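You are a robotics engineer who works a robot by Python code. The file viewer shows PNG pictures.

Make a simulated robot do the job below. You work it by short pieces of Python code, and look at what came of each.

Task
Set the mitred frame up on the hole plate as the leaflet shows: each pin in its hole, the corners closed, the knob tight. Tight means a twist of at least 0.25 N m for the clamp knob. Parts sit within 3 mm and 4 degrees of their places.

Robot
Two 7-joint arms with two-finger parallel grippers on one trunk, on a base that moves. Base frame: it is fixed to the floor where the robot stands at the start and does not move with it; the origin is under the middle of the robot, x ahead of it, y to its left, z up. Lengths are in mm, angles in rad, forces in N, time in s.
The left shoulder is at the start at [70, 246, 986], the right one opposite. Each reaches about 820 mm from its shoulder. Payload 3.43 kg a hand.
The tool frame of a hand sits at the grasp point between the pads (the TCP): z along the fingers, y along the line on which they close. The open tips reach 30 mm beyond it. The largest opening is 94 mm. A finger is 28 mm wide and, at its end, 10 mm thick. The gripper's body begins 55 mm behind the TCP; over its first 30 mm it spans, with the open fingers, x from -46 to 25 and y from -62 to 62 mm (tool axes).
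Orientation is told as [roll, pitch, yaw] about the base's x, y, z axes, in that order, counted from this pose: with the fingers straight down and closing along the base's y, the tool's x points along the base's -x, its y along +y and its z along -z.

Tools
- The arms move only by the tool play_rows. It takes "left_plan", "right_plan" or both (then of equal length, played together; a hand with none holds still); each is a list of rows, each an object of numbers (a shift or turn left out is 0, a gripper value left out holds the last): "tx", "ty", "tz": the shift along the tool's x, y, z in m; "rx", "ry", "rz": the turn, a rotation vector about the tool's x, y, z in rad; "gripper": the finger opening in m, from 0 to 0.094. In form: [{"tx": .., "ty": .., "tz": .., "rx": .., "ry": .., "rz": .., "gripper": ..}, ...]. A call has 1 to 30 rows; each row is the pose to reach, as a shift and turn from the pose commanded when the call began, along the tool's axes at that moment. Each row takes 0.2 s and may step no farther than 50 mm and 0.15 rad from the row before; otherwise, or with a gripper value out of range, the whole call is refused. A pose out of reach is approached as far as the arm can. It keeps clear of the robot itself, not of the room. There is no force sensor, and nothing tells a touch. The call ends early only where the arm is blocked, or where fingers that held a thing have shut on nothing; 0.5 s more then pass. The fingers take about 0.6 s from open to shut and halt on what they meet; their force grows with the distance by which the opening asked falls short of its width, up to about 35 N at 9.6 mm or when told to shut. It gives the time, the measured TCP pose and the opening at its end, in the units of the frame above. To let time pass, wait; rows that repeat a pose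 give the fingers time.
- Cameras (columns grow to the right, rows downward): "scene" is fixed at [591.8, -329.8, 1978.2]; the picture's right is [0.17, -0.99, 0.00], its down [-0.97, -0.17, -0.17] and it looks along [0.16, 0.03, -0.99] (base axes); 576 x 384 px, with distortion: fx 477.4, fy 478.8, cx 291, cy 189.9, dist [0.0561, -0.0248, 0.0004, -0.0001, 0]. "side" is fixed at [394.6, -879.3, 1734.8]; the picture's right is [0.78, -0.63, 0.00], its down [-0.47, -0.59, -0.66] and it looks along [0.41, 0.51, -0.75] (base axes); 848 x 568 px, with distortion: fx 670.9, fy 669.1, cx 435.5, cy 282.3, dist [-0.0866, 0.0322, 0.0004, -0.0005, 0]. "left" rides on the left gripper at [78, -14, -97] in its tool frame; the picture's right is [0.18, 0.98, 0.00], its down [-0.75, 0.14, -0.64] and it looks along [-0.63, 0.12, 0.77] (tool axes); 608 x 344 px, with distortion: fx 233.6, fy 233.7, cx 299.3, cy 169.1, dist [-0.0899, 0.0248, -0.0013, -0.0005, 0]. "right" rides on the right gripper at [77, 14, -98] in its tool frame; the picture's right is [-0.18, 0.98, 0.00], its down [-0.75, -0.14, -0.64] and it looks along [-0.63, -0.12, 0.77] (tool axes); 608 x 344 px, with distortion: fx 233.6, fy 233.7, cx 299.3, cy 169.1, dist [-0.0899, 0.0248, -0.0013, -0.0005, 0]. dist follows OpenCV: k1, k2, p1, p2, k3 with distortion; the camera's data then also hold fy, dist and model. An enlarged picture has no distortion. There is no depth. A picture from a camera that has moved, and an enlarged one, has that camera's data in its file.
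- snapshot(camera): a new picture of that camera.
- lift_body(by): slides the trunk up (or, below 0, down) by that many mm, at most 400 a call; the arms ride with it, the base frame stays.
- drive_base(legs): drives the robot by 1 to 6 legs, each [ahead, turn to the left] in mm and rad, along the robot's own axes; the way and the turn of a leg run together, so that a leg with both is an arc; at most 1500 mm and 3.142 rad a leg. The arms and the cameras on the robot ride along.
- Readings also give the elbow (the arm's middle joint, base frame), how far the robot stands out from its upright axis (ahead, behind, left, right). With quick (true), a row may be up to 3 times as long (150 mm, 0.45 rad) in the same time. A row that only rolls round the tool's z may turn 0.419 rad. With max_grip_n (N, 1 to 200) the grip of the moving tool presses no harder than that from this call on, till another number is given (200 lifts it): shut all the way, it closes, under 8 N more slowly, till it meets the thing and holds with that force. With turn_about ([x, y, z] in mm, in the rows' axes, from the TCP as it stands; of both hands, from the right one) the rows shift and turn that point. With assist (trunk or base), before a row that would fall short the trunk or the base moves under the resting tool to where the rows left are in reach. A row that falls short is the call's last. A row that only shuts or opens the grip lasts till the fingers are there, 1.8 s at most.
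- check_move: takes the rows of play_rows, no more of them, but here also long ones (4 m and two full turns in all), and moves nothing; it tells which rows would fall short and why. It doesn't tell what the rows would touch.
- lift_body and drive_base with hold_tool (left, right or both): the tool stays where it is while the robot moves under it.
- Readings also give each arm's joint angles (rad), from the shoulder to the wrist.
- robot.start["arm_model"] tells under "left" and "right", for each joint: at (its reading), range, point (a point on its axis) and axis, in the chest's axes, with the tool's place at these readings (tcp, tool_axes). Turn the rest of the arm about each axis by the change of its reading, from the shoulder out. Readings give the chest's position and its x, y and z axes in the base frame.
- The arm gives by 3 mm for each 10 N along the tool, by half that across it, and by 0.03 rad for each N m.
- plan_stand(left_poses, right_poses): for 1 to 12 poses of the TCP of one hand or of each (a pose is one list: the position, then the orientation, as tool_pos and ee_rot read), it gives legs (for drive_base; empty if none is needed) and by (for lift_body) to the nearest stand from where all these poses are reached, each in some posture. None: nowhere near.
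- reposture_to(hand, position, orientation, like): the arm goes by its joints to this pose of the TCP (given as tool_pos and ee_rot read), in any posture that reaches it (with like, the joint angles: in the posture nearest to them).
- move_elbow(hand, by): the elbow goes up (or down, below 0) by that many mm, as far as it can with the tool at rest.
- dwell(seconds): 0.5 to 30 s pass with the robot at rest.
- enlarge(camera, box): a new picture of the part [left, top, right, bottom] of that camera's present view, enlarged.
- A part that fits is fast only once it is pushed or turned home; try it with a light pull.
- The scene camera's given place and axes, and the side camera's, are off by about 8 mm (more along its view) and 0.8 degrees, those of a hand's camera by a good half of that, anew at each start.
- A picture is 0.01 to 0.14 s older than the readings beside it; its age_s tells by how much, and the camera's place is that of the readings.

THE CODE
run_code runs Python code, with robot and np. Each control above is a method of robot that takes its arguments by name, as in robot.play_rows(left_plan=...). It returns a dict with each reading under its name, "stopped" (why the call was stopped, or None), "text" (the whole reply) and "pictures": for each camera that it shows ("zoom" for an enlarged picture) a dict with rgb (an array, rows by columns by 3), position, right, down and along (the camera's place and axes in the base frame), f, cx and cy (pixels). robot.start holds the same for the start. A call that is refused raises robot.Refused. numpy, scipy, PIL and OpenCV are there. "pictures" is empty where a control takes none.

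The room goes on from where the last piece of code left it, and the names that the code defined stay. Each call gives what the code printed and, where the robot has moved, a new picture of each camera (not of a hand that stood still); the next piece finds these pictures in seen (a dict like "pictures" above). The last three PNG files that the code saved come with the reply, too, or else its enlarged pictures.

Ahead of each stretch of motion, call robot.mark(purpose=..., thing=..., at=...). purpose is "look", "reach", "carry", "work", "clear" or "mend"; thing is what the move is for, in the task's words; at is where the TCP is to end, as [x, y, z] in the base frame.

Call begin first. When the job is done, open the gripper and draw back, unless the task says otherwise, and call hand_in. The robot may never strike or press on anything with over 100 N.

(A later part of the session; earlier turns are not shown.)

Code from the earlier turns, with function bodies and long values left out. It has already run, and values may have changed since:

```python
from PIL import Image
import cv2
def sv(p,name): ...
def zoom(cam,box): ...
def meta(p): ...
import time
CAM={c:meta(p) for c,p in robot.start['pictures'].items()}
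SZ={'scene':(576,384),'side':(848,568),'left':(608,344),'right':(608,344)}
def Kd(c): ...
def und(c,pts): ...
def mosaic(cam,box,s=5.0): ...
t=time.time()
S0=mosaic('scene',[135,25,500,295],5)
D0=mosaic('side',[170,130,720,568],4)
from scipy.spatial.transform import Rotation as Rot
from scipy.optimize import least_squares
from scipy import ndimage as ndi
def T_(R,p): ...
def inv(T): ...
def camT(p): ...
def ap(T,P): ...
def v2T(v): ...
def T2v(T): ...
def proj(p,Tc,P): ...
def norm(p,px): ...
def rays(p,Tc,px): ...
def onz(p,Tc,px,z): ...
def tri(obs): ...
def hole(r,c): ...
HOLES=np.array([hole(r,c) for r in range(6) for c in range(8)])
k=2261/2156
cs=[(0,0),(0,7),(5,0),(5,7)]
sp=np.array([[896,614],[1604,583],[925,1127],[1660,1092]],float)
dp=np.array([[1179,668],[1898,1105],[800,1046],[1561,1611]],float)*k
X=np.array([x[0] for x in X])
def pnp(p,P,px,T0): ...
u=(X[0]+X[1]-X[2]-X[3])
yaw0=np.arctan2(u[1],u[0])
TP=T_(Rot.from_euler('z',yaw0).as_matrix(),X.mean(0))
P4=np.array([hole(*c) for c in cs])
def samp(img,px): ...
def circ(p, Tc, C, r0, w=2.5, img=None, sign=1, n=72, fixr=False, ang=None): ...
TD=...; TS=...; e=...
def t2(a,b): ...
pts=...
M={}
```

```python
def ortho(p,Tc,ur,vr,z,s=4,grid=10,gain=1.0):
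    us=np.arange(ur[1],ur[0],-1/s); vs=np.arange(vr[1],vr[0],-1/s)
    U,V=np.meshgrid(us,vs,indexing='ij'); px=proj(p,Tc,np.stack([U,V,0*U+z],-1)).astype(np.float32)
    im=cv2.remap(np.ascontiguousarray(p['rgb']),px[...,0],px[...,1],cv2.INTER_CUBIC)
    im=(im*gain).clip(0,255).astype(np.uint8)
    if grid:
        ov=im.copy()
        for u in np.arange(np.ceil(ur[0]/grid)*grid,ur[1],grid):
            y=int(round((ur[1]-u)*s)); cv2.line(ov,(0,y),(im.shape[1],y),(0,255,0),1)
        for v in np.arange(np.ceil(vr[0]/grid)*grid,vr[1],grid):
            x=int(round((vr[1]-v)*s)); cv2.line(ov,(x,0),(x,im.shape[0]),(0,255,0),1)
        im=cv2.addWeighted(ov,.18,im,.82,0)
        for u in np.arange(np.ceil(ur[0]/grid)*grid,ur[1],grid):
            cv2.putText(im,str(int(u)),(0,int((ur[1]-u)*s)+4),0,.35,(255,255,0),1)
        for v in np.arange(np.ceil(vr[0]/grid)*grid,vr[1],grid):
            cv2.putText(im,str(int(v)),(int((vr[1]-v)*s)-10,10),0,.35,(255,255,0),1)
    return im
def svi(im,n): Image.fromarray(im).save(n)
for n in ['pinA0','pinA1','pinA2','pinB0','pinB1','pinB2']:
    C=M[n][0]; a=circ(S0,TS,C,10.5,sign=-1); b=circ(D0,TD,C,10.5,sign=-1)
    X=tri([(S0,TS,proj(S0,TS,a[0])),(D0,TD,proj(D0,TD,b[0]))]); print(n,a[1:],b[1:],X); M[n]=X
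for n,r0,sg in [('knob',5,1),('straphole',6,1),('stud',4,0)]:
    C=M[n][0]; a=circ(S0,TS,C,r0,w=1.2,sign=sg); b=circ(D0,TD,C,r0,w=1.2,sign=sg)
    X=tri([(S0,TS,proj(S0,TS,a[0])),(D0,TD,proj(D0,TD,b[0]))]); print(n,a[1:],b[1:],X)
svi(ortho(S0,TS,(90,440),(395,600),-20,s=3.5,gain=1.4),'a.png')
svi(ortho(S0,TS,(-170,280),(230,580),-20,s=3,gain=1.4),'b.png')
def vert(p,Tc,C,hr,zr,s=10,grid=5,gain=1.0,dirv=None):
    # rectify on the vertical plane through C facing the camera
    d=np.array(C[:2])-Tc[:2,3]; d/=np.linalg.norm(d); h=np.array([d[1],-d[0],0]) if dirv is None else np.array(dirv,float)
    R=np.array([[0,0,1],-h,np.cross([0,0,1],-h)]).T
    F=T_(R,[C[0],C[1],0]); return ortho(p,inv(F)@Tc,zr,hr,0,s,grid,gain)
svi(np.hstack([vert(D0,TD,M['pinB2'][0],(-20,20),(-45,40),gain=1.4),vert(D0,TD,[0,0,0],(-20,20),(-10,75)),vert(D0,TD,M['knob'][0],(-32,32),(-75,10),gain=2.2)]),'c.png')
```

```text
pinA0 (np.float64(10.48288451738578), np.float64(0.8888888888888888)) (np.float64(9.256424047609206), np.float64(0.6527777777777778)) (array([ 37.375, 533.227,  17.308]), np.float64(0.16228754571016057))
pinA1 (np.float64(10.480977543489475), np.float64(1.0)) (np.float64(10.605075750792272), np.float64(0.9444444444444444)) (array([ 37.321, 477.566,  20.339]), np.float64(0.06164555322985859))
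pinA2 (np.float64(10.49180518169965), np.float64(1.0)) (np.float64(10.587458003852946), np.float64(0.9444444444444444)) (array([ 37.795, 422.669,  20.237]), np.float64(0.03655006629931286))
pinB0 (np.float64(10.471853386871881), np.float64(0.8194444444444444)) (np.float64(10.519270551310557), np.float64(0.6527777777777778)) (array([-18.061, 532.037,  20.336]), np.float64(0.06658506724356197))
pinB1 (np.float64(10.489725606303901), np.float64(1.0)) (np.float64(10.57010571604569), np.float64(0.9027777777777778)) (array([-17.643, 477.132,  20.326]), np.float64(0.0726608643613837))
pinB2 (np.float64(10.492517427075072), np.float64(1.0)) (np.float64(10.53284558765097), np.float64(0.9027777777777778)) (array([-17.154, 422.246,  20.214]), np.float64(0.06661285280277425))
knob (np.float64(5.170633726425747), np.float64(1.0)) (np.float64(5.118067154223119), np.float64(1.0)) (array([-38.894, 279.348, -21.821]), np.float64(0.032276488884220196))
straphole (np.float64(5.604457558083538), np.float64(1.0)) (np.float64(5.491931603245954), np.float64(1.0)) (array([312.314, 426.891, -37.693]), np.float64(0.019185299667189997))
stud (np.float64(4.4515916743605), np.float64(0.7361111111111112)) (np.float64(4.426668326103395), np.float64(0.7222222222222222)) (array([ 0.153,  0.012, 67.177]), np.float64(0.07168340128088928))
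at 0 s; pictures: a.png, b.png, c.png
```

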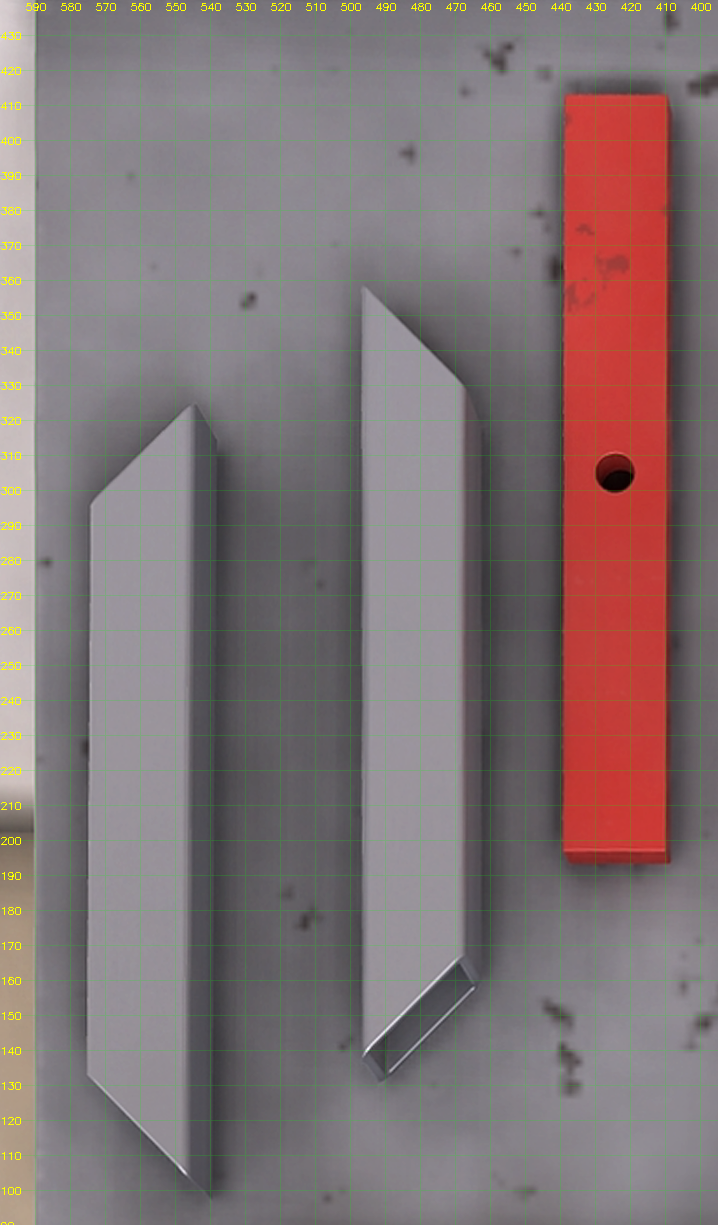

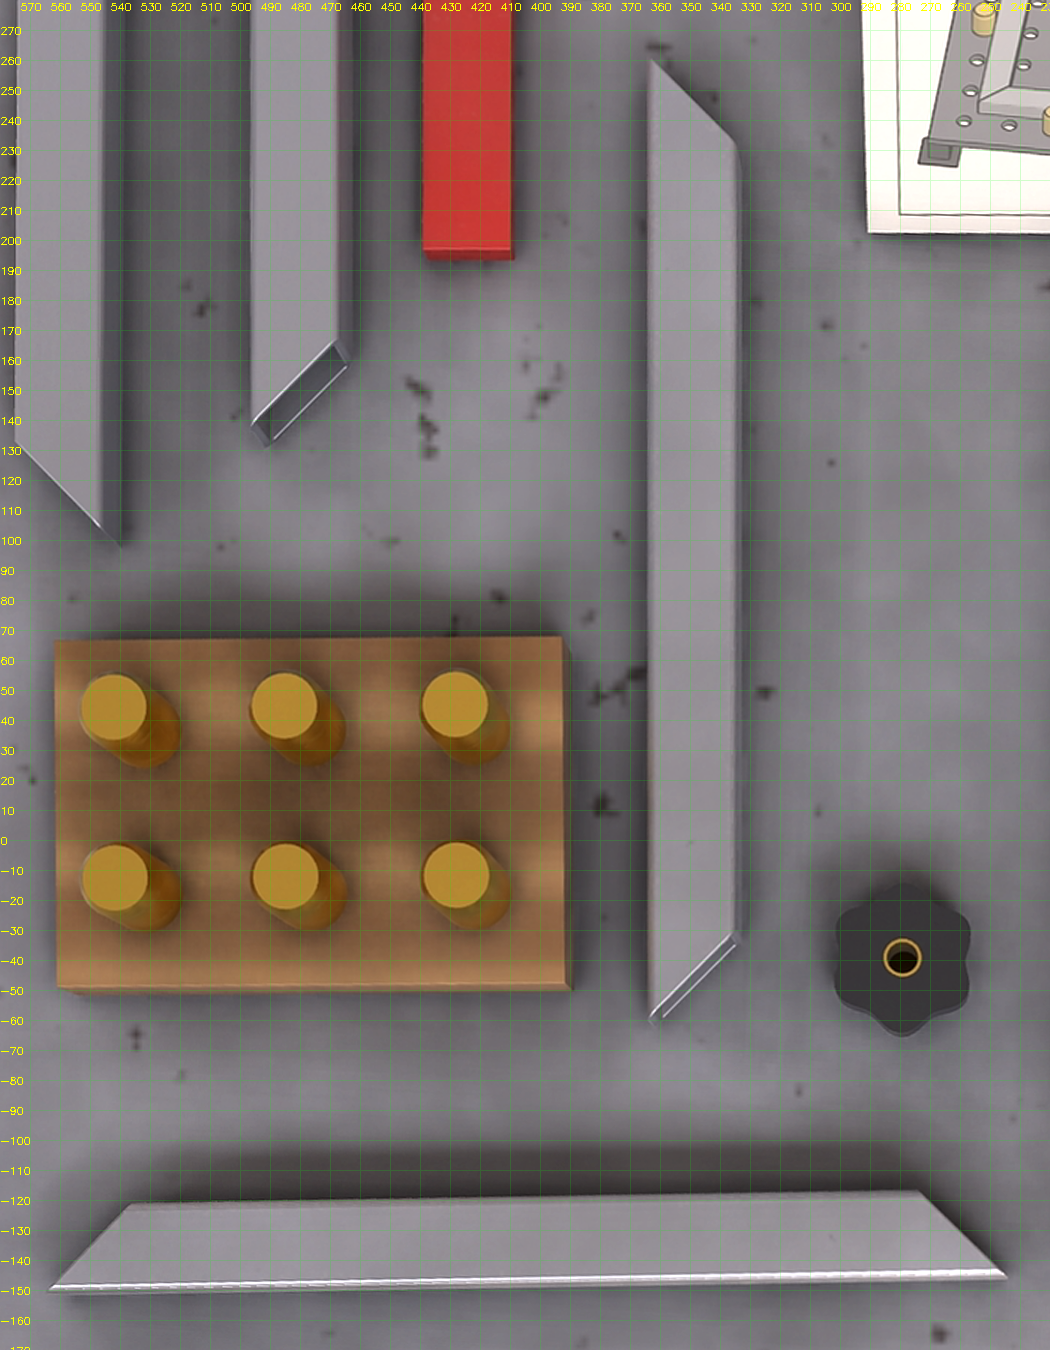

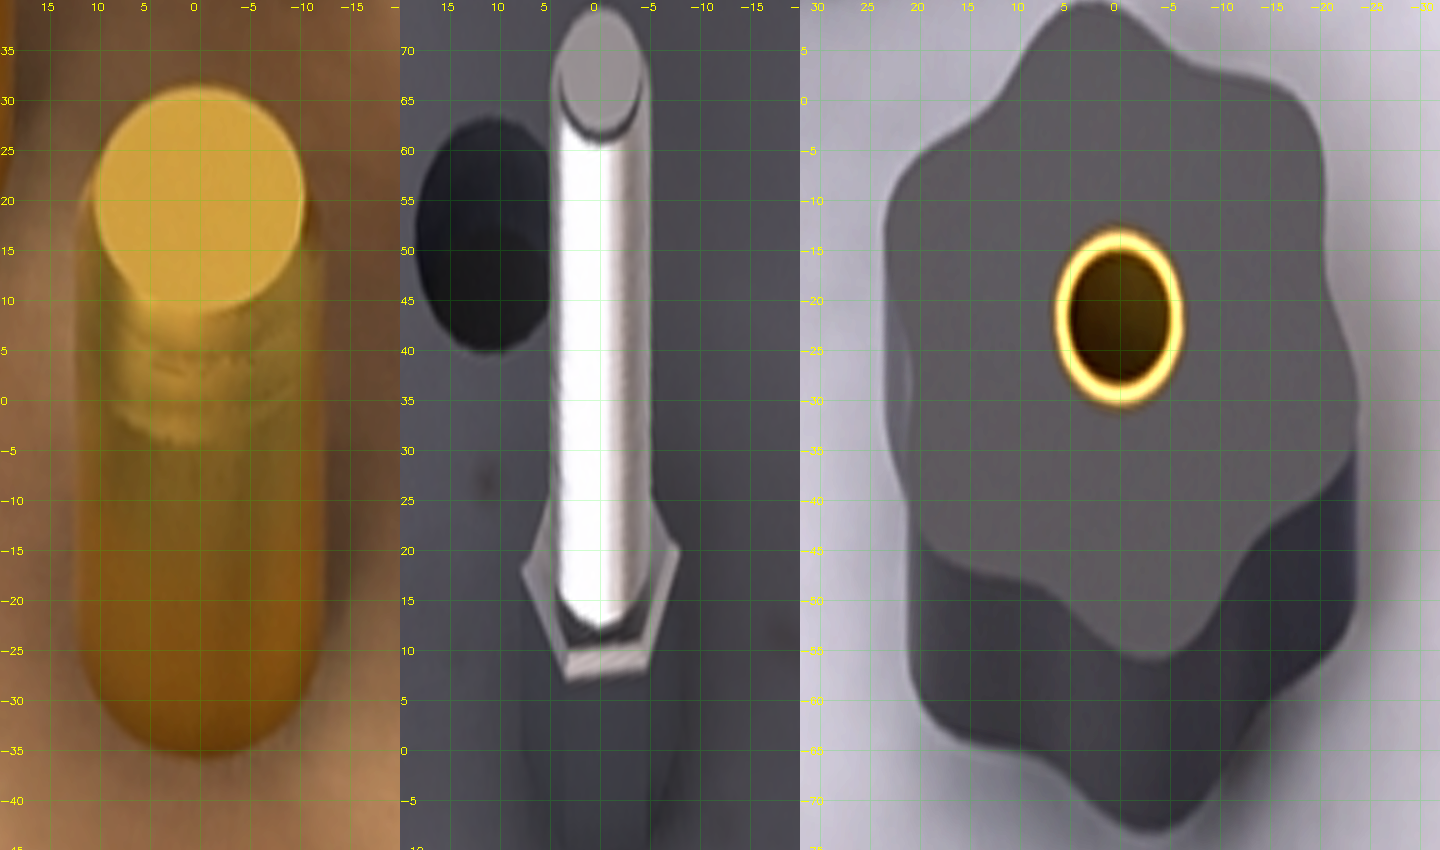

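```python
zr=zoom('side',[0,240,160,400]); zl=zoom('side',[0,30,160,200]); zs=zoom('scene',[0,300,126,384])
svi(np.hstack([zr['rgb'][:,:450],zl['rgb'][:,:450],cv2.resize(zs['rgb'],(858,572))[:,:600]]),'a.png')
zb=zoom('side',[0,330,360,568]); sv(zb,'b.png')
R0=robot.start['pictures']['right']
zh=zoom('right',[100,40,520,320]); sv(zh,'c.png'); print(meta(zh))
print('scene in plate',TS[:3,3],'side',TD[:3,3])
print('leaflet grid pts',t2((1004,212),(1509,365)),t2((1346,200),(1836,538)))
D00=robot.start['pictures']['side']; S00=robot.start['pictures']['scene']
print('leg foot',onz(D0,TD,np.array([[462,1402]])*k,-845))
```

```text
{'position': array([ 217.3, -190.3, 1203.8]), 'right': array([0.188, 0.982, 0.001]), 'down': array([ 0.753, -0.144,  0.642]), 'along': array([ 0.631, -0.119, -0.766]), 'f': 265.4, 'cx': 289.7, 'cy': 158.1, 'age_s': 0.031}
scene in plate [-170.187  262.28  1135.045] side [-481.426 -232.355  879.713]
leaflet grid pts (array([288.746, 121.393,  97.365]), np.float64(0.15)) (array([289.39 , -38.603,  93.955]), np.float64(0.12))
leg foot [[-144.129  555.367 -845.   ]]
at 0 s; pictures: a.png, b.png, c.png
```

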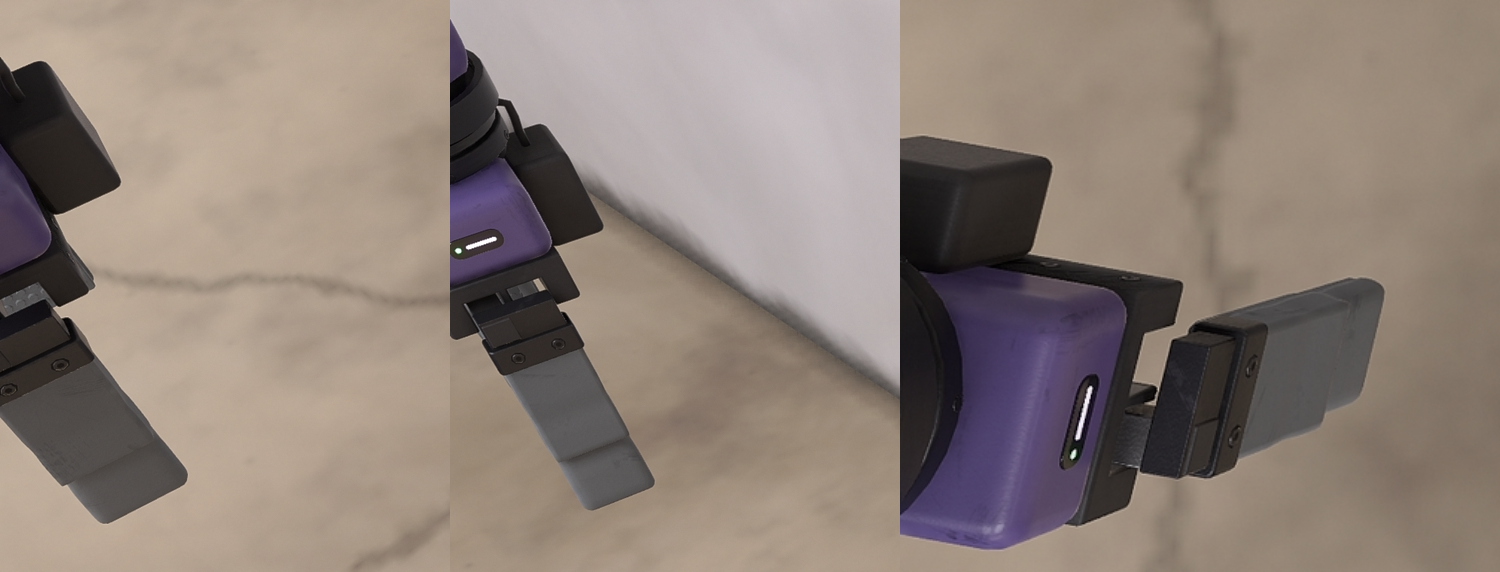

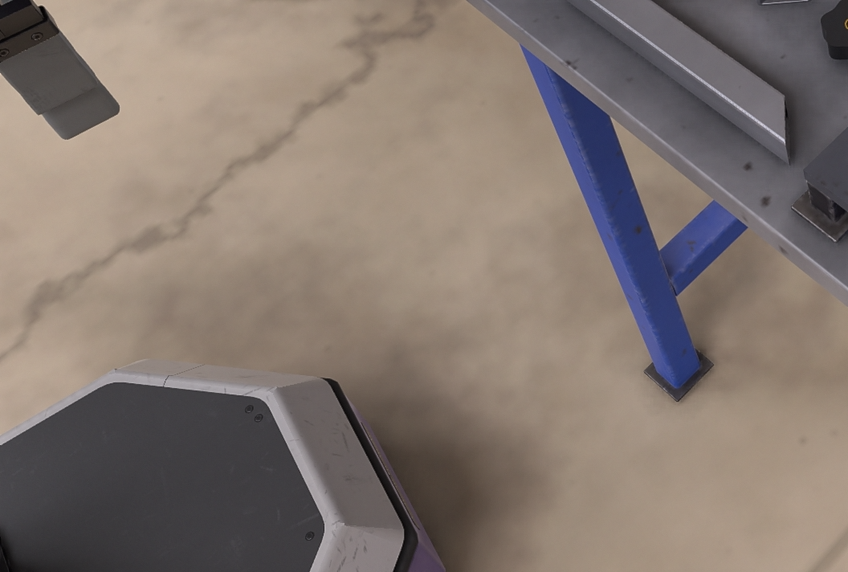

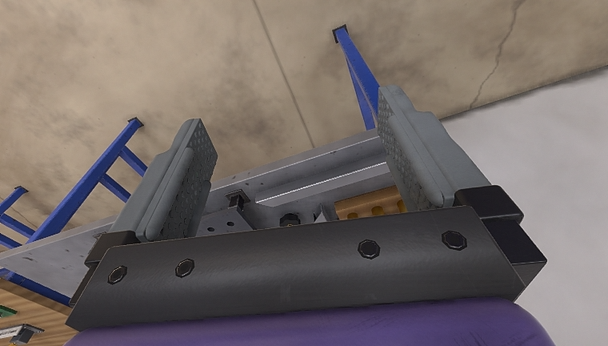

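```python
TP=T_(Rot.from_euler('z',12.35,degrees=True).as_matrix(),[810,-542,846])
zs=zoom('scene',[90,290,240,384]); sv(zs,'a.png')
ims=[]
for zz in (250,300,350):
    ims.append(np.hstack([ortho(zs,TP@TS,(100,500),(-350,350),zz,s=1,grid=50),ortho(zb,TP@TD,(100,500),(-350,350),zz,s=1,grid=50)]))
svi(np.vstack(ims),'b.png')
```

```text
at 0 s; pictures: a.png, b.png
```

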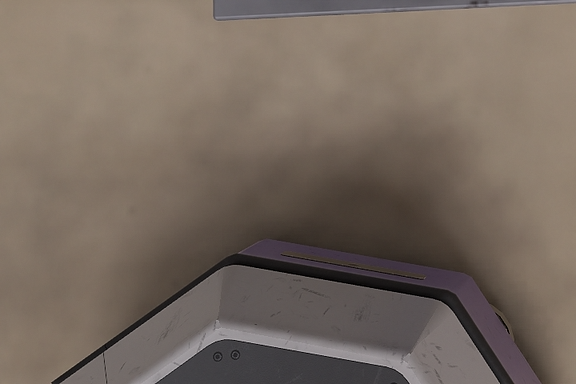

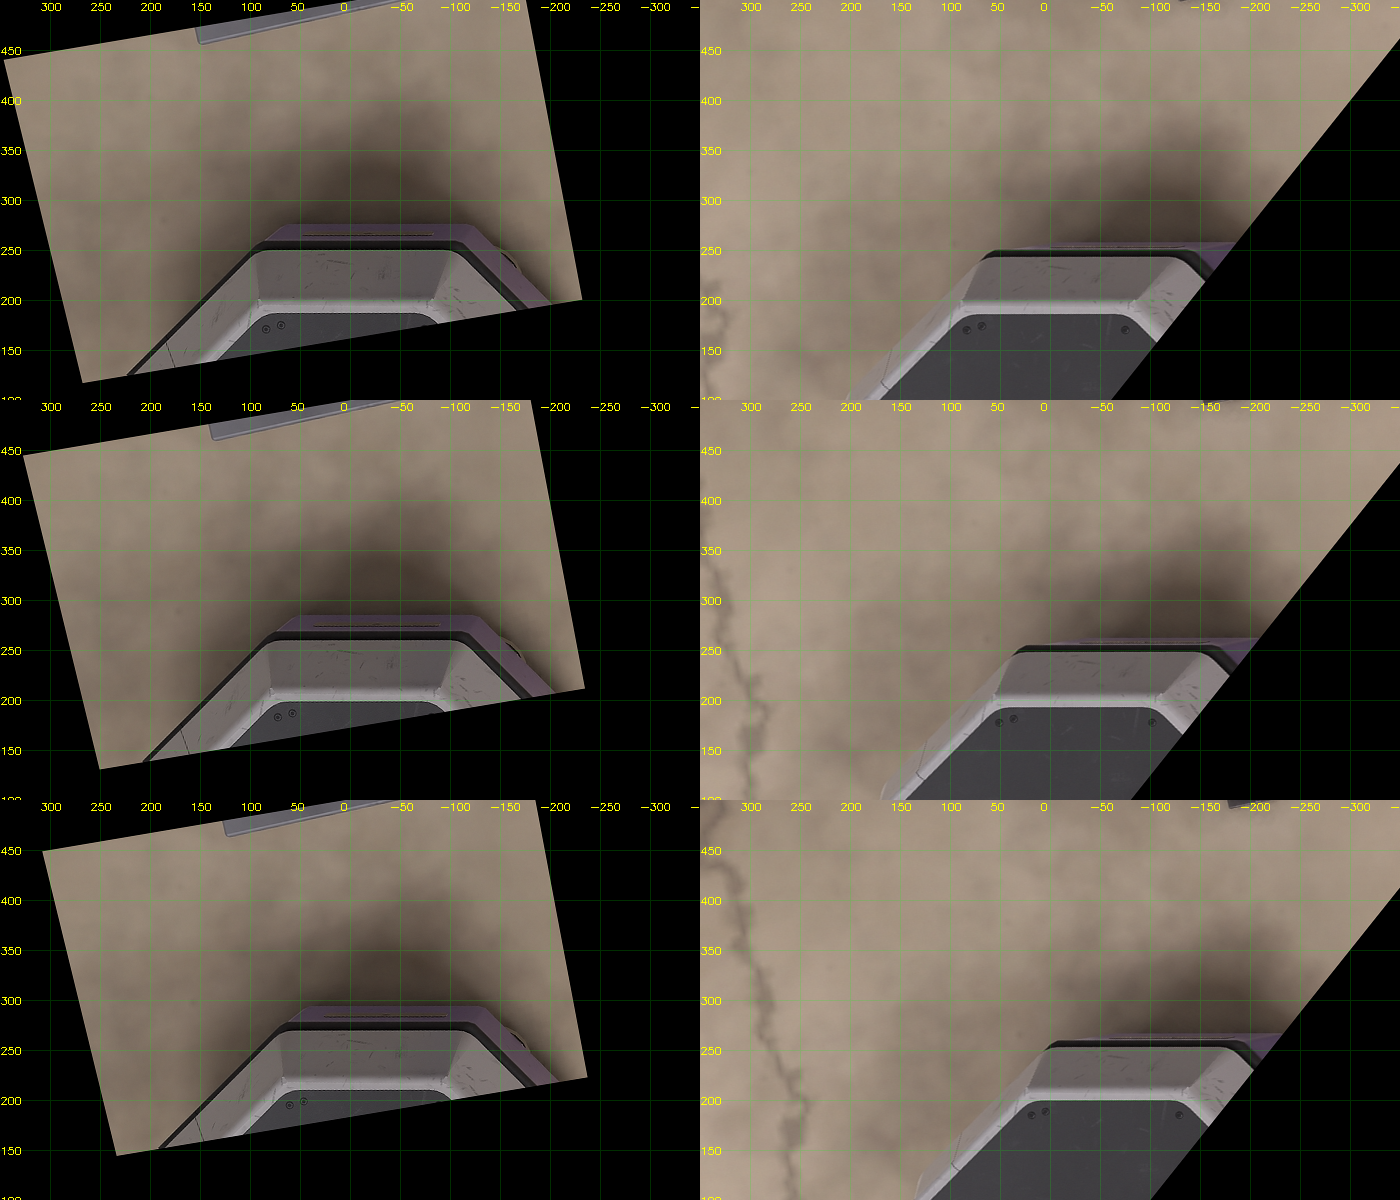

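```python
AM=robot.start['arm_model']
def fk(side,q,full=False):
    m=AM[side]; T=np.eye(4); P=[];A=[]
    for i in range(7):
        a=np.array(m['axis'][i]); a/=np.linalg.norm(a); p=np.array(m['point'][i])
        P.append(ap(T,p)); A.append(T[:3,:3]@a)
        R=Rot.from_rotvec(a*(q[i]-m['at'][i])).as_matrix(); T=T@T_(R,p-R@p)
    E=T@T_(Rot.from_matrix(np.array(m['tool_axes']).T).as_matrix(),m['tcp'])
    return (E,np.array(P),np.array(A)) if full else E
RD=np.diag([-1.,1,-1])
def pose(p,yaw=0,pitch=0,roll=0): return T_(Rot.from_euler('xyz',[roll,pitch,yaw],degrees=True).as_matrix()@RD,p)
def rdT(r,side='right'): return T_(Rot.from_euler('xyz',r[side+'_ee_rot']).as_matrix()@RD,r[side+'_tool_pos'])
def row(T0,T,g=None):
    v=T2v(inv(T0)@T); d=dict(tx=v[0]/1e3,ty=v[1]/1e3,tz=v[2]/1e3,rx=v[3],ry=v[4],rz=v[5]); d={a:float(b) for a,b in d.items()}
    if g is not None: d['gripper']=float(g)/1e3
    return d
E,P,A=fk('right',np.zeros(7),True); print(E,P,A)
def standT(u,v,h): return T_(Rot.from_euler('z',h,degrees=True).as_matrix(),[u,v,-846])
Tr=rdT(robot.start)
def vcheck(st,dz,ws):
    B=inv(standT(*st)); B[2,3]-=dz
    return robot.check_move(right_plan=[row(Tr,B@w) for w in ws])
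r=vcheck((-480,420,40),0,[pose([-17,422,120]),pose([-17,422,20]),pose([-25,-175,100]),pose([-25,-175,40]),pose([312,427,100]),pose([312,427,-18]),pose([0,0,120])])
print(r)
```

```text
[[  -1.       0.       0.      69.989]
 [   0.       1.      -0.    -246.28 ]
 [  -0.      -0.      -1.    -813.897]
 [   0.       0.       0.       1.   ]] [[  69.9   -177.       0.1  ]
 [  69.898 -246.2      0.114]
 [  69.959 -246.137  -86.715]
 [  40.305 -246.208 -289.439]
 [  69.94  -246.239 -396.42 ]
 [  69.934 -246.251 -623.896]
 [  69.973 -246.274 -678.896]] [[ 0.    -1.     0.   ]
 [-1.     0.    -0.   ]
 [ 0.    -0.    -1.   ]
 [ 0.     1.    -0.   ]
 [ 0.    -0.    -1.   ]
 [-0.    -0.866 -0.5  ]
 [ 0.    -0.    -1.   ]]
{'stopped': None, 'text': 'right hand would fall short: row 3, 4, 5, 6, 7 (row 3: joint 2, 7 at its end (1 is at the shoulder); short by 380.0 mm and 0.0 rad; another posture of the arm reaches the last pose; with assist the robot looks for a place from which the rows are in reach)', 'right hand would fall short': 'row 3, 4, 5, 6, 7 (row 3: joint 2, 7 at its end (1 is at the shoulder); short by 380.0 mm and 0.0 rad; another posture of the arm reaches the last pose; with assist the robot looks for a place from which the rows are in reach)', 'pictures': {}}
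at 0 s; pictures: scene, side
```

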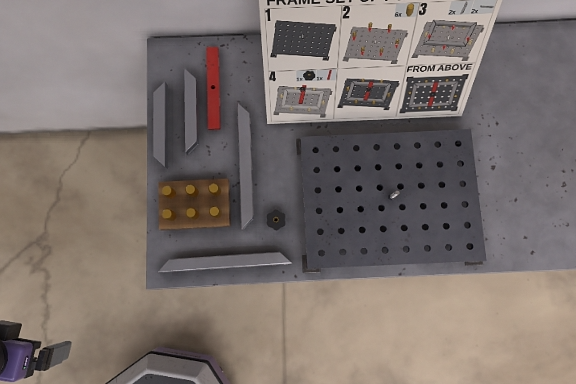

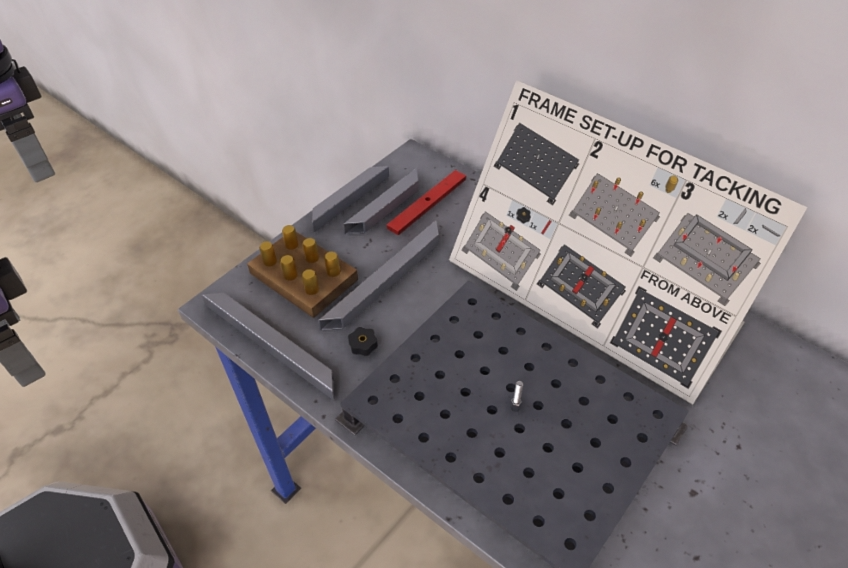

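```python
def Rv(v): return Rot.from_rotvec(v).as_matrix()
RNG=np.array(AM['right']['range']); SH=np.array([69.9,-246.2,0.1])
UP=np.array([-29.6,0,-289.55]); FO=np.array([29.6,0,-334.45]); A6=np.array([0,-np.sqrt(.75),-.5])
PSI=np.radians(np.arange(-180,180,5.))
def ik(T,br,psi=PSI):
    W=T[:3,3]-190*T[:3,2]-SH; D=np.linalg.norm(W); a=np.linalg.norm(UP); b=np.linalg.norm(FO)
    c=(D*D-a*a-b*b)/(2*a*b)
    if abs(c)>1: return None
    off=np.arctan2(29.6,289.55)+np.arctan2(29.6,334.45)
    q4=np.arccos(c)+off
    R4=Rv([0,q4,0]); w0=UP+R4@FO
    n=W/D; e0=w0/np.linalg.norm(w0); p0=UP-e0*(UP@e0); p0/=np.linalg.norm(p0)
    up=np.array([0,0,1.])-n*n[2]; up/=np.linalg.norm(up); sd=np.cross(n,up)
    p=np.cos(psi)[:,None]*up+np.sin(psi)[:,None]*sd
    F1=np.stack([np.broadcast_to(n,p.shape),p,np.cross(n,p)],-1); F0=np.stack([e0,p0,np.cross(e0,p0)],-1)
    Rs=F1@F0.T; e=-Rot.from_matrix(Rs).as_euler('YXZ')
    Rw=np.swapaxes(Rs@R4,1,2)@T[:3,:3]@RD
    c6=(Rw[:,2,2]-.25)/.75; ok=abs(c6)<=1; q6=br*np.arccos(c6.clip(-1,1))
    R6=Rv(q6[:,None]*A6); t5=np.arctan2(Rw[:,1,2],Rw[:,0,2])-np.arctan2(R6[:,1,2],R6[:,0,2])
    R7=np.swapaxes(Rv(t5[:,None]*[0,0,1.])@R6,1,2)@Rw; t7=np.arctan2(R7[:,1,0],R7[:,0,0])
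    wr=lambda x:(x+np.pi)%(2*np.pi)-np.pi
    q=np.c_[e,0*q6+q4,wr(-t5),q6,wr(-t7)]
    q2=q.copy(); q2[:,0]=wr(q[:,0]+np.pi); q2[:,1]=wr(np.pi-q[:,1]); q2[:,2]=wr(q[:,2]+np.pi)
    mg=lambda q:np.where(ok,np.minimum(q-RNG[:,0],RNG[:,1]-q).min(1),-9)
    return q,mg(q),q2,mg(q2),SH+Rs@UP
o=ik(fk('right',AM['right']['at']),1)
for i in range(0,72,2): print(int(np.degrees(PSI[i])),o[0][i],round(o[1][i],2),round(o[3][i],2),o[4][i])
```

```text
-180 [ 1.402 -0.182  3.111  2.011  1.566  3.142 -1.319] -9.0 -9.0 [ 355.428 -192.907  -18.581]
-170 [ 1.403 -0.338 -3.093  2.011  1.924  3.142 -0.749] -9.0 -9.0 [ 344.662 -151.598  -16.377]
-160 [ 1.419 -0.493 -3.008  2.011  2.175  3.142 -0.422] -9.0 -9.0 [ 328.319 -112.647   -9.831]
-150 [ 1.452 -0.646 -2.912  2.011  2.318  3.142 -0.211] -9.0 -9.0 [306.894 -77.236   0.856]
-140 [ 1.511 -0.796 -2.794  2.011  2.391  3.142 -0.043] -9.0 -9.0 [281.039 -46.443  15.362]
-130 [ 1.61  -0.938 -2.639  2.011  2.419  3.142  0.106] -9.0 -9.0 [251.539 -21.202  33.244]
-119 [ 1.776 -1.066 -2.42   2.011  2.419  3.142  0.246] -9.0 -9.0 [219.29  -2.28  53.96]
-110 [ 2.051 -1.165 -2.094  2.011  2.4    3.142  0.377] -9.0 -9.0 [185.273   9.748  76.88 ]
-100 [ 2.453 -1.212 -1.642  2.011  2.367  3.142  0.502] -9.0 -9.0 [150.521  14.516 101.307]
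-90 [ 2.878 -1.185 -1.166  2.011  2.406  3.057  0.705] -0.78 -1.55 [116.09   11.879 126.5  ]
-80 [-3.092 -1.098 -0.802  2.011  2.72   2.665  1.189] -1.94 -1.64 [ 83.026   1.918 151.694]
-70 [-2.9   -0.976 -0.557  2.011  2.813  2.471  1.462] -1.75 -1.76 [ 52.333 -15.065 176.121]
-59 [-2.785 -0.838 -0.388  2.011  2.845  2.326  1.685] -1.63 -1.9 [ 24.945 -38.554 199.041]
-50 [-2.716 -0.69  -0.261  2.011  2.841  2.21   1.883] -1.56 -2.05 [  1.694 -67.835 219.757]
-40 [-2.676 -0.537 -0.16   2.011  2.811  2.117  2.065] -1.52 -2.2 [ -16.715 -102.018  237.639]
-29 [-2.656 -0.383 -0.072  2.011  2.759  2.045  2.235] -1.5 -2.36 [ -29.721 -140.065  252.145]
-20 [-2.651 -0.227  0.008  2.011  2.689  1.994  2.396] -1.5 -2.51 [ -36.93  -180.82   262.832]
-10 [-2.658 -0.071  0.086  2.011  2.604  1.963  2.548] -1.51 -2.67 [ -38.122 -223.044  269.378]
0 [-2.678  0.083  0.165  2.011  2.506  1.953  2.691] -1.53 -0.49 [ -33.261 -265.455  271.582]
10 [-2.71   0.236  0.249  2.011  2.398  1.963  2.823] -1.56 -0.34 [ -22.496 -306.763  269.378]
20 [-2.758  0.385  0.342  2.011  2.281  1.993  2.943] -1.61 -0.23 [  -6.152 -345.715  262.832]
29 [-2.825  0.529  0.45   2.011  2.155  2.044  3.049] -1.67 -0.13 [  15.273 -381.125  252.145]
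40 [-2.917  0.664  0.581  2.011  2.023  2.115  3.139] -1.77 -0.14 [  41.128 -411.919  237.639]
50 [-3.046  0.787  0.745  2.011  1.881  2.207 -3.073] -1.89 -0.07 [  70.628 -437.16   219.757]
59 [ 3.062  0.89   0.955  2.011  1.726  2.322 -3.025] -0.1 -0.02 [ 102.876 -456.082  199.041]
70 [ 2.832  0.963  1.218  2.011  1.551  2.467 -3.009] -0.01 -0.01 [ 136.894 -468.109  176.121]
80 [ 2.558  0.995  1.525  2.011  1.333  2.659 -3.047] -0.04 -0.04 [ 171.646 -472.877  151.694]
90 [2.277 0.977 1.838 2.011 0.933 3.029 3.007] -0.17 -0.17 [ 206.077 -470.241  126.5  ]
100 [2.032 0.915 2.116 2.011 0.775 3.142 3.012] -9.0 -9.0 [ 239.141 -460.279  101.307]
110 [1.841 0.819 2.341 2.011 0.742 3.142 3.131] -9.0 -9.0 [ 269.833 -443.296   76.88 ]
119 [ 1.7    0.701  2.517  2.011  0.723  3.142 -3.03 ] -9.0 -9.0 [ 297.221 -419.808   53.96 ]
130 [ 1.599  0.569  2.656  2.011  0.722  3.142 -2.903] -9.0 -9.0 [ 320.473 -390.527   33.244]
140 [ 1.525  0.427  2.77   2.011  0.75   3.142 -2.767] -9.0 -9.0 [ 338.881 -356.343   15.362]
150 [ 1.472  0.279  2.867  2.011  0.82   3.142 -2.605] -9.0 -9.0 [ 351.887 -318.296    0.856]
160 [ 1.436  0.128  2.953  2.011  0.961  3.142 -2.374] -9.0 -9.0 [ 359.096 -277.541   -9.831]
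170 [ 1.413 -0.027  3.033  2.011  1.209  3.142 -1.972] -9.0 -9.0 [ 360.288 -235.317  -16.377]
at 0 s; pictures: none, as the robot has not moved
```

```python
PS2=np.radians(np.arange(10,111,10.))
def best(st,cz,w,br,psi=PS2):
    C=standT(*st); C[2,3]+=cz; o=ik(inv(C)@w,br,psi)
    if o is None: return -9,None,None
    m=o[1].copy(); m=np.minimum(m,o[0][:,3]-0.35); m[o[4][:,2]+cz<846+170]=-5
    i=m.argmax(); return m[i],o[0][i],np.degrees(psi[i])
tasks={'L1':[[([-134,404,-10],y),([-96,0,40],y)] for y in (90,-90)],
'L2':[[([101,349,-10],y),([96,0,40],y-90)] for y in (0,180)],
'S1':[[([214,560,-10],y),([0,-146,40],y)] for y in (0,180)],
'S2':[[([248,482,-10],y),([0,146,40],y)] for y in (0,180)],
'strap':[[([312,427,-18],y),([0,0,100],y)] for y in (0,180)],
'pins':[[([-17,422,25],y),([37,532,25],y),([-25,-175,50],y),([125,-75,50],y),([-125,75,50],y),([-125,-75,50],y)] for y in (0,-45,-90,180,90)]}
def evalst(st,cz,br,v=False):
    out={}
    for n,opts in tasks.items():
        ms=[min(best(st,cz,pose(p,y),br)[0] for p,y in o) for o in opts]; out[n]=np.round(ms,2)
        if max(ms)<-0.2 and not v: return -9,out
    return min(max(x) for x in out.values()),out
res=[]; t=time.time()
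for u in (-400,-440,-480):
  for v in (340,400,460,520):
    if np.hypot(u+144,v-555)<325: continue
    for h in (0,15,30,45):
      for cz in (986,1080,1170):
        if best((u,v,h),cz,pose([312,427,-18]),1)[1] is None: continue
        for br in (1,-1):
            m,o=evalst((u,v,h),cz,br); res.append((m,u,v,h,cz,br,o))
res.sort(key=lambda x:-x[0]); print(time.time()-t)
for br in (1,-1):
    for x in [x for x in res if x[5]==br][:8]: print(x[:6],{a:list(map(float,b)) for a,b in x[6].items()})
```

```text
0.6363241672515869
(np.float64(-0.08), -480, 400, 45, 1170, 1) {'L1': [-0.08, -0.08], 'L2': [0.1, 0.1], 'S1': [0.01, 0.01], 'S2': [0.03, 0.03], 'strap': [-0.04, -0.04], 'pins': [-0.04, -0.08, -0.04, -0.04, -0.04]}
(np.float64(-0.14), -440, 400, 30, 1170, 1) {'L1': [-0.01, -0.01], 'L2': [0.27, 0.27], 'S1': [0.09, 0.09], 'S2': [0.1, 0.11], 'strap': [-0.04, 0.03], 'pins': [-0.14, -0.14, -0.14, -0.14, -0.14]}
(np.float64(-0.15), -440, 400, 45, 1170, 1) {'L1': [-0.15, -0.15], 'L2': [0.06, 0.06], 'S1': [-0.0, -0.0], 'S2': [-0.01, -0.01], 'strap': [-0.05, -0.05], 'pins': [-0.06, -0.09, -0.06, -0.06, -0.06]}
(np.float64(-0.15), -480, 340, 45, 1170, 1) {'L1': [-0.02, -0.02], 'L2': [0.12, 0.12], 'S1': [0.02, 0.02], 'S2': [-0.04, 0.06], 'strap': [-0.08, -0.03], 'pins': [-0.15, -0.15, -0.15, -0.15, -0.15]}
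(np.float64(-0.18), -480, 460, 45, 1170, 1) {'L1': [-0.18, -0.18], 'L2': [0.09, 0.09], 'S1': [0.0, 0.0], 'S2': [0.03, 0.03], 'strap': [-0.05, -0.05], 'pins': [-0.03, -0.05, -0.03, -0.03, -0.03]}
(-9, -400, 340, 30, 986, 1) {'L1': [-0.6, -0.6]}
(-9, -400, 340, 30, 1080, 1) {'L1': [-0.24, -0.24]}
(-9, -400, 340, 30, 1170, 1) {'L1': [-0.11, -0.11], 'L2': [0.21, 0.21], 'S1': [0.05, 0.05], 'S2': [-0.06, -0.06], 'strap': [0.01, 0.01], 'pins': [-0.35, -0.35, -0.35, -0.35, -0.35]}
(np.float64(-0.08), -480, 400, 45, 1170, -1) {'L1': [-0.08, -0.08], 'L2': [0.1, 0.1], 'S1': [0.01, 0.01], 'S2': [0.03, 0.03], 'strap': [-0.04, -0.04], 'pins': [-0.04, -0.04, -0.04, -0.04, -0.04]}
(np.float64(-0.14), -440, 400, 30, 1170, -1) {'L1': [-0.01, -0.01], 'L2': [0.27, 0.27], 'S1': [0.09, 0.09], 'S2': [0.11, 0.11], 'strap': [0.03, 0.03], 'pins': [-0.14, -0.14, -0.14, -0.14, -0.14]}
(np.float64(-0.15), -440, 400, 45, 1170, -1) {'L1': [-0.15, -0.15], 'L2': [0.06, 0.06], 'S1': [-0.0, -0.0], 'S2': [-0.01, -0.01], 'strap': [-0.05, -0.05], 'pins': [-0.06, -0.06, -0.06, -0.06, -0.06]}
(np.float64(-0.15), -480, 340, 45, 1170, -1) {'L1': [-0.02, -0.02], 'L2': [0.12, 0.12], 'S1': [0.02, 0.02], 'S2': [0.06, 0.06], 'strap': [-0.03, -0.03], 'pins': [-0.15, -0.15, -0.15, -0.15, -0.15]}
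(np.float64(-0.18), -480, 460, 45, 1170, -1) {'L1': [-0.18, -0.18], 'L2': [0.09, 0.09], 'S1': [0.0, -0.08], 'S2': [0.03, 0.03], 'strap': [-0.05, -0.05], 'pins': [-0.03, -0.03, -0.03, -0.1, -0.03]}
(-9, -400, 340, 30, 986, -1) {'L1': [-0.6, -0.6]}
(-9, -400, 340, 30, 1080, -1) {'L1': [-0.24, -0.24]}
(-9, -400, 340, 30, 1170, -1) {'L1': [-0.11, -0.11], 'L2': [0.21, 0.21], 'S1': [0.05, 0.05], 'S2': [-0.06, -0.06], 'strap': [0.01, 0.01], 'pins': [-0.35, -0.35, -0.35, -0.35, -0.35]}
at 0 s; pictures: none, as the robot has not moved
```

```python
def cbest(p,yaw,br,psi=PS2,skip7=False):
    o=ik(pose(p,yaw),br,psi)
    if o is None: return -9,None,None
    q=o[0]; mm=np.minimum(q-RNG[:,0],RNG[:,1]-q); mm[:,3]=np.minimum(mm[:,3],q[:,3]-.35)
    if skip7: mm[:,6]=9
    m=np.where(o[1]>-9,mm.min(1),-9); m[o[4][:,2]<p[2]+150]=-5
    i=m.argmax(); return m[i],q[i],np.degrees(psi[i])
for cz in (1150,1240):
  for br in (1,):
    print('cz',cz,'br',br); ys=range(300,-701,-50); print('    ',' '.join('%5d'%y for y in ys))
    for x in range(700,149,-50):
        print('%4d'%x,' '.join(('%5.2f'%m if m>-1 else '    .') for m in [min(cbest([x,y,z-cz],0,br,skip7=True)[0] for z in (836,950)) for y in ys]))
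for br in (1,-1):
    for p in ([400,100],[400,-100],[400,-300],[400,-500],[600,-100],[600,-300],[300,-200]):
        print(br,p,*cbest(p+[880-1200],0,br,skip7=True))
```

```text
cz 1150 br 1
       300   250   200   150   100    50     0   -50  -100  -150  -200  -250  -300  -350  -400  -450  -500  -550  -600  -650  -700
 700     .     .     .     .     .     .     .     .     .     .     .     .     .     .     .     .     .     .     .     .     .
 650     .     .     .     .     .     .     . -0.00  0.29  0.42  0.48  0.50  0.48  0.40  0.26     .     .     .     .     .     .
 600     .     .     .     .     .  0.14  0.41  0.58  0.73  0.82  0.87  0.88  0.86  0.81  0.73  0.61  0.42  0.05     .     .     .
 550     .     .     .     .  0.18  0.39  0.57  0.72  0.87  0.97  0.93  0.92  0.94  0.98  1.03  0.93  0.80  0.61  0.32     .     .
 500     .     .     .  0.11  0.32  0.51  0.67  0.82  0.80  0.74  0.70  0.69  0.70  0.74  0.81  0.90  0.96  0.90  0.70  0.40     .
 450     .     . -0.02  0.21  0.40  0.58  0.74  0.68  0.59  0.53  0.49  0.48  0.49  0.54  0.60  0.69  0.78  0.75  0.82  0.71  0.37
 400     . -0.19  0.07  0.27  0.45  0.62  0.61  0.49  0.40  0.34  0.30  0.28  0.30  0.34  0.17  0.18  0.21  0.21  0.22  0.27  0.53
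 350 -0.51 -0.11  0.11  0.29  0.47  0.59  0.45  0.33  0.23  0.16  0.11  0.10  0.12  0.05  0.24  0.19  0.12  0.12  0.15  0.21  0.32
 300 -0.34 -0.08  0.11  0.28  0.45  0.46  0.31  0.18  0.07 -0.01 -0.06 -0.08 -0.07 -0.08 -0.07 -0.05 -0.03  0.00  0.03  0.08  0.14
 250 -0.31 -0.10  0.07  0.24  0.40  0.35  0.19  0.05 -0.07 -0.17 -0.23 -0.46 -0.42 -0.42 -0.41 -0.15 -0.12 -0.10 -0.07 -0.04  0.01
 200 -0.34 -0.15  0.02  0.18  0.33  0.26  0.09 -0.06 -0.20 -0.31 -0.40 -0.42 -0.39 -0.43 -0.42 -0.41 -0.41 -0.18 -0.16 -0.14 -0.11
 150 -0.39 -0.21 -0.06  0.09  0.24  0.20  0.02 -0.14 -0.30 -0.44 -0.56 -0.60 -0.54 -0.42 -0.42 -0.42 -0.41 -0.41 -0.21 -0.20 -0.20
cz 1240 br 1
       300   250   200   150   100    50     0   -50  -100  -150  -200  -250  -300  -350  -400  -450  -500  -550  -600  -650  -700
 700     .     .     .     .     .     .     .     .     .     .     .     .     .     .     .     .     .     .     .     .     .
 650     .     .     .     .     .     .     .     .     . -0.04  0.13  0.17  0.12     .     .     .     .     .     .     .     .
 600     .     .     .     .     .     .  0.08  0.38  0.53  0.62  0.67  0.69  0.67  0.61  0.51  0.35 -0.03     .     .     .     .
 550     .     .     .     .     .  0.29  0.48  0.64  0.79  0.92  0.98  0.97  0.98  0.93  0.86  0.75  0.59  0.34     .     .     .
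 500     .     .     . -0.06  0.24  0.44  0.61  0.76  0.85  0.79  0.75  0.74  0.75  0.79  0.86  0.95  0.89  0.71  0.46     .     .
 450     .     . -0.19  0.14  0.35  0.53  0.69  0.73  0.64  0.58  0.54  0.53  0.55  0.59  0.65  0.75  0.86  0.96  0.76  0.49     .
 400     .     . -0.00  0.22  0.41  0.58  0.66  0.55  0.46  0.39  0.35  0.34  0.36  0.40  0.47  0.37  0.37  0.38  0.42  0.45  0.42
 350     . -0.20  0.06  0.26  0.44  0.62  0.50  0.38  0.29  0.22  0.17  0.16  0.18  0.23  0.30  0.30  0.25  0.22  0.24  0.29  0.41
 300     . -0.13  0.09  0.27  0.45  0.51  0.36  0.24  0.14  0.06  0.01 -0.01  0.01  0.07  0.15  0.22  0.23  0.27  0.29  0.28  0.29
 250 -0.40 -0.12  0.08  0.26  0.43  0.40  0.25  0.11 -0.00 -0.09 -0.15 -0.16 -0.14 -0.08  0.02  0.13  0.17  0.20  0.23  0.23  0.34
 200 -0.37 -0.14  0.05  0.21  0.37  0.32  0.16  0.01 -0.12 -0.22 -0.29 -0.31 -0.28 -0.20 -0.10  0.03  0.07  0.11  0.14  0.18  0.22
 150 -0.39 -0.18 -0.02  0.14  0.29  0.25  0.09 -0.06 -0.20 -0.32 -0.40 -0.43 -0.39 -0.30 -0.18 -0.04  0.01  0.05  0.08  0.11  0.15
1 [400, 100] 0.4443982375810103 [ 1.137  0.043  1.628  1.511  0.514  1.924 -2.31 ] 110.0
1 [400, -100] 0.4926686102014579 [ 2.194  0.134  0.519  2.021  1.864  0.64  -2.035] 29.999999999999996
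1 [400, -300] 0.3933664352511066 [ 2.389  0.273 -0.05   2.12   2.46   0.338 -2.876] 10.0
1 [400, -500] 0.4684401652704322 [ 2.499  0.763 -0.334  1.797  2.292  0.624  2.835] 20.0
1 [600, -100] 0.7236059191590338 [ 1.367  0.322  1.506  1.088  0.967  1.635 -2.848] 90.0
1 [600, -300] 0.8536129582042203 [ 1.871  0.495  0.557  1.204  1.957  1.094 -3.104] 40.0
1 [300, -200] 0.05547125446027845 [ 2.433  0.044  0.184  2.458  1.445  0.177 -1.42 ] 10.0
-1 [400, 100] 0.4443982375810103 [ 1.137  0.043  1.628  1.511 -1.384 -1.924  2.076] 110.0
-1 [400, -100] 0.4926686102014579 [ 2.194  0.134  0.519  2.021 -0.949 -0.64   1.435] 29.999999999999996
-1 [400, -300] 0.3933664352511066 [ 2.389  0.273 -0.05   2.12  -0.511 -0.338  0.436] 10.0
-1 [400, -500] 0.5350035790741829 [ 2.432  0.628 -0.388  1.797 -0.232 -0.549 -0.234] 10.0
-1 [600, -100] 0.7236059191590338 [ 1.367  0.322  1.506  1.088 -1.194 -1.635  1.273] 90.0
-1 [600, -300] 0.8536129582042203 [ 1.871  0.495  0.557  1.204 -0.593 -1.094  0.629] 40.0
-1 [300, -200] 0.05547125446027845 [ 2.433  0.044  0.184  2.458 -1.608 -0.177  1.81 ] 10.0
at 0 s; pictures: none, as the robot has not moved
```

```python
PINS={'B2':[-17.15,422.25],'A2':[37.8,422.67],'B1':[-17.64,477.13],'A1':[37.32,477.57],'B0':[-18.08,532.05],'A0':[36.87,532.5]}
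PH=[[125,-75],[-25,-175],[-125,-75],[125,75],[-125,75],[25,175]]
def seqs(st,cz):
    dz=cz-986; out=[]
    for hs,ps in ((PH[:3],['B2','A2','B1']),(PH[3:],['A1','B0','A0'])):
        ws=[]
        for h,p in zip(hs,ps):
            ws+=[pose(PINS[p]+[90],-135),pose(PINS[p]+[20],-135),pose(PINS[p]+[110],-135),pose(h+[110],-135),pose(h+[42],-135)]
        try: out.append(vcheck(st,dz,ws)['text'][:230])
        except robot.Refused as e: out.append(str(e)[:100])
    ws=[pose([0,300,110],-135),pose([101,349,80],-180),pose([101,349,-10],-180),pose([101,349,120],-180),pose([96,0,120],-270),pose([96,0,40],-270),pose([96,0,120],-270),pose([0,200,120],-180),
        pose([-134,404,80],-90),pose([-134,404,-10],-90),pose([-134,404,110],-90),pose([-60,200,110],-90),pose([-96,0,110],-90),pose([-96,0,40],-90)]
    out.append(vcheck(st,dz,ws)['text'][:230])
    return out
for st,cz in (((-470,430,5),1190),((-470,430,0),1190),((-470,430,5),1150),((-470,410,5),1220)):
    print(st,cz,*seqs(st,cz),sep='\n   ')
```

```text
(-470, 430, 5)
   1190
   every row is in reach
   every row is in reach
   right hand would fall short: row 2, 3, 4, 5, 6, 7, 8, 9 (row 2: joint 7 at its end (1 is at the shoulder); short by 55.0 mm and 2.601 rad; another posture of the arm reaches the last pose; with assist the robot looks for a place f
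(-470, 430, 0)
   1190
   every row is in reach
   every row is in reach
   right hand would fall short: row 5, 6, 7, 8 (row 5: joint 7 at its end (1 is at the shoulder); short by 119.0 mm and 1.606 rad; another posture of the arm reaches the last pose; with assist the robot looks for a place from which t
(-470, 430, 5)
   1150
   every row is in reach
   every row is in reach
   right hand would fall short: row 2, 3, 4, 5, 6, 7, 8, 9 (row 2: joint 7 at its end (1 is at the shoulder); short by 56.0 mm and 2.653 rad; another posture of the arm reaches the last pose; with assist the robot looks for a place f
(-470, 410, 5)
   1220
   every row is in reach
   every row is in reach
   right hand would fall short: row 2, 3, 4, 5, 6, 7, 8, 9 (row 2: joint 7 at its end (1 is at the shoulder); short by 54.0 mm and 2.531 rad; another posture of the arm reaches the last pose; with assist the robot looks for a place f
at 0 s; pictures: scene, side
```

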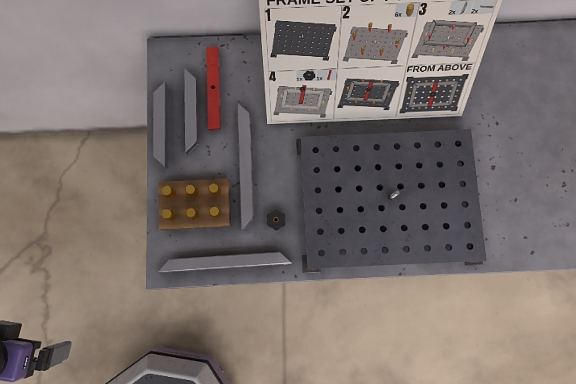

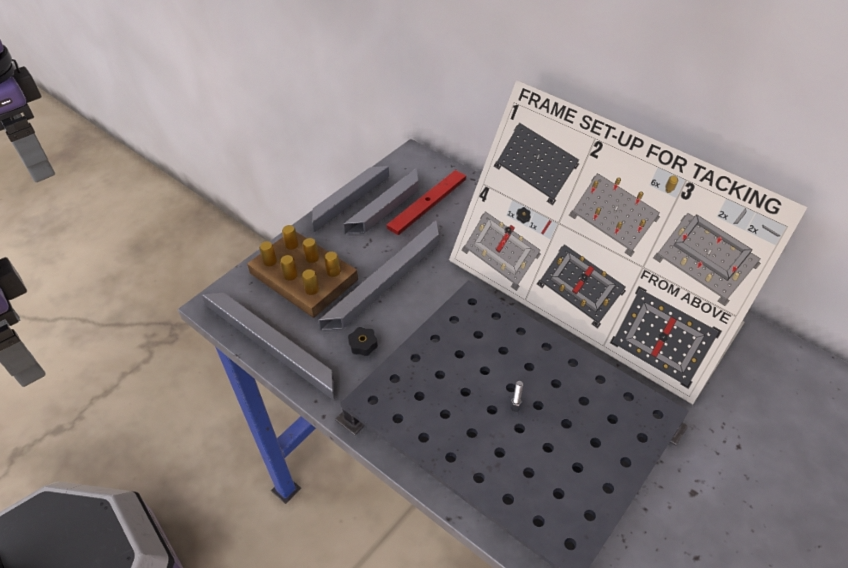

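```python
def vcheck2(st,cz,ws):
    B=inv(standT(*st)); B[2,3]-=cz-986; rows=[]
    for p,y in ws:
        d=row(Tr,B@pose(p,y)); d.update(rx=0.,ry=0.,rz=float(-np.radians(y-st[2]))); rows.append(d)
    return robot.check_move(right_plan=rows)['text'][:260]
ws=[([0,300,110],-135),([101,349,80],-180),([101,349,-10],-180),([101,349,120],-180),([96,0,120],-270),([96,0,40],-270),([96,0,120],-270),([0,200,120],-180),
        ([-134,404,80],-90),([-134,404,-10],-90),([-134,404,110],-90),([-60,200,110],-90),([-96,0,110],-90),([-96,0,40],-90)]
print(vcheck2((-470,430,5),1190,ws))
for h in (35,40,45,50,55):
    print(h,vcheck2((-470,430,h),1190,[([100,400,120],-135),([214,560,120],-180),([214,560,-10],-180),([248,482,120],-180),([248,482,-10],-180),([312,427,120],-180),([312,427,-19],-180)]))
for h in (0,5,10,15,20,25):
    print(h,vcheck2((-470,430,h),1190,[([100,400,120],-135),([0,146,120],-180),([0,146,40],-180),([0,0,130],-180),([0,0,60],-180),([0,-146,120],-180),([0,-146,40],-180)]))
def simlegs(s,legs):
    x,y,h=s; tr=[]
    for d,a in legs:
        for i in range(40):
            x+=d/40*np.cos(h+a/80); y+=d/40*np.sin(h+a/80); h+=a/40; tr.append((x,y,h))
    return np.array(tr)
G=TP@standT(-470,430,5); goal=np.array([G[0,3],G[1,3],np.arctan2(G[1,0],G[0,0])]); print(goal)
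mk=lambda v:[[50,v[0]],[v[1],0],[70,v[2]]]
s=least_squares(lambda v:(simlegs((0,0,0),mk(v))[-1]-goal)*[1,1,300],[-.8,230,1.1]); legs=mk(s.x); print(legs,s.fun)
tr=simlegs((0,0,0),legs); leg=ap(TP,[-144,555,0]); print(np.hypot(tr[:,0]-leg[0],tr[:,1]-leg[1]).min())
```

```text
every row is in reach
35 every row is in reach
40 every row is in reach
45 every row is in reach
50 every row is in reach
55 every row is in reach
0 every row is in reach
5 every row is in reach
10 every row is in reach
15 every row is in reach
20 every row is in reach
25 every row is in reach
[ 258.906 -222.475    0.303]
[[50, np.float64(-0.8786693481710932)], [np.float64(237.88272958726688), 0], [70, np.float64(1.1814839733921103)]] [0. 0. 0.]
349.14323708185987
at 0 s; pictures: scene, side
```

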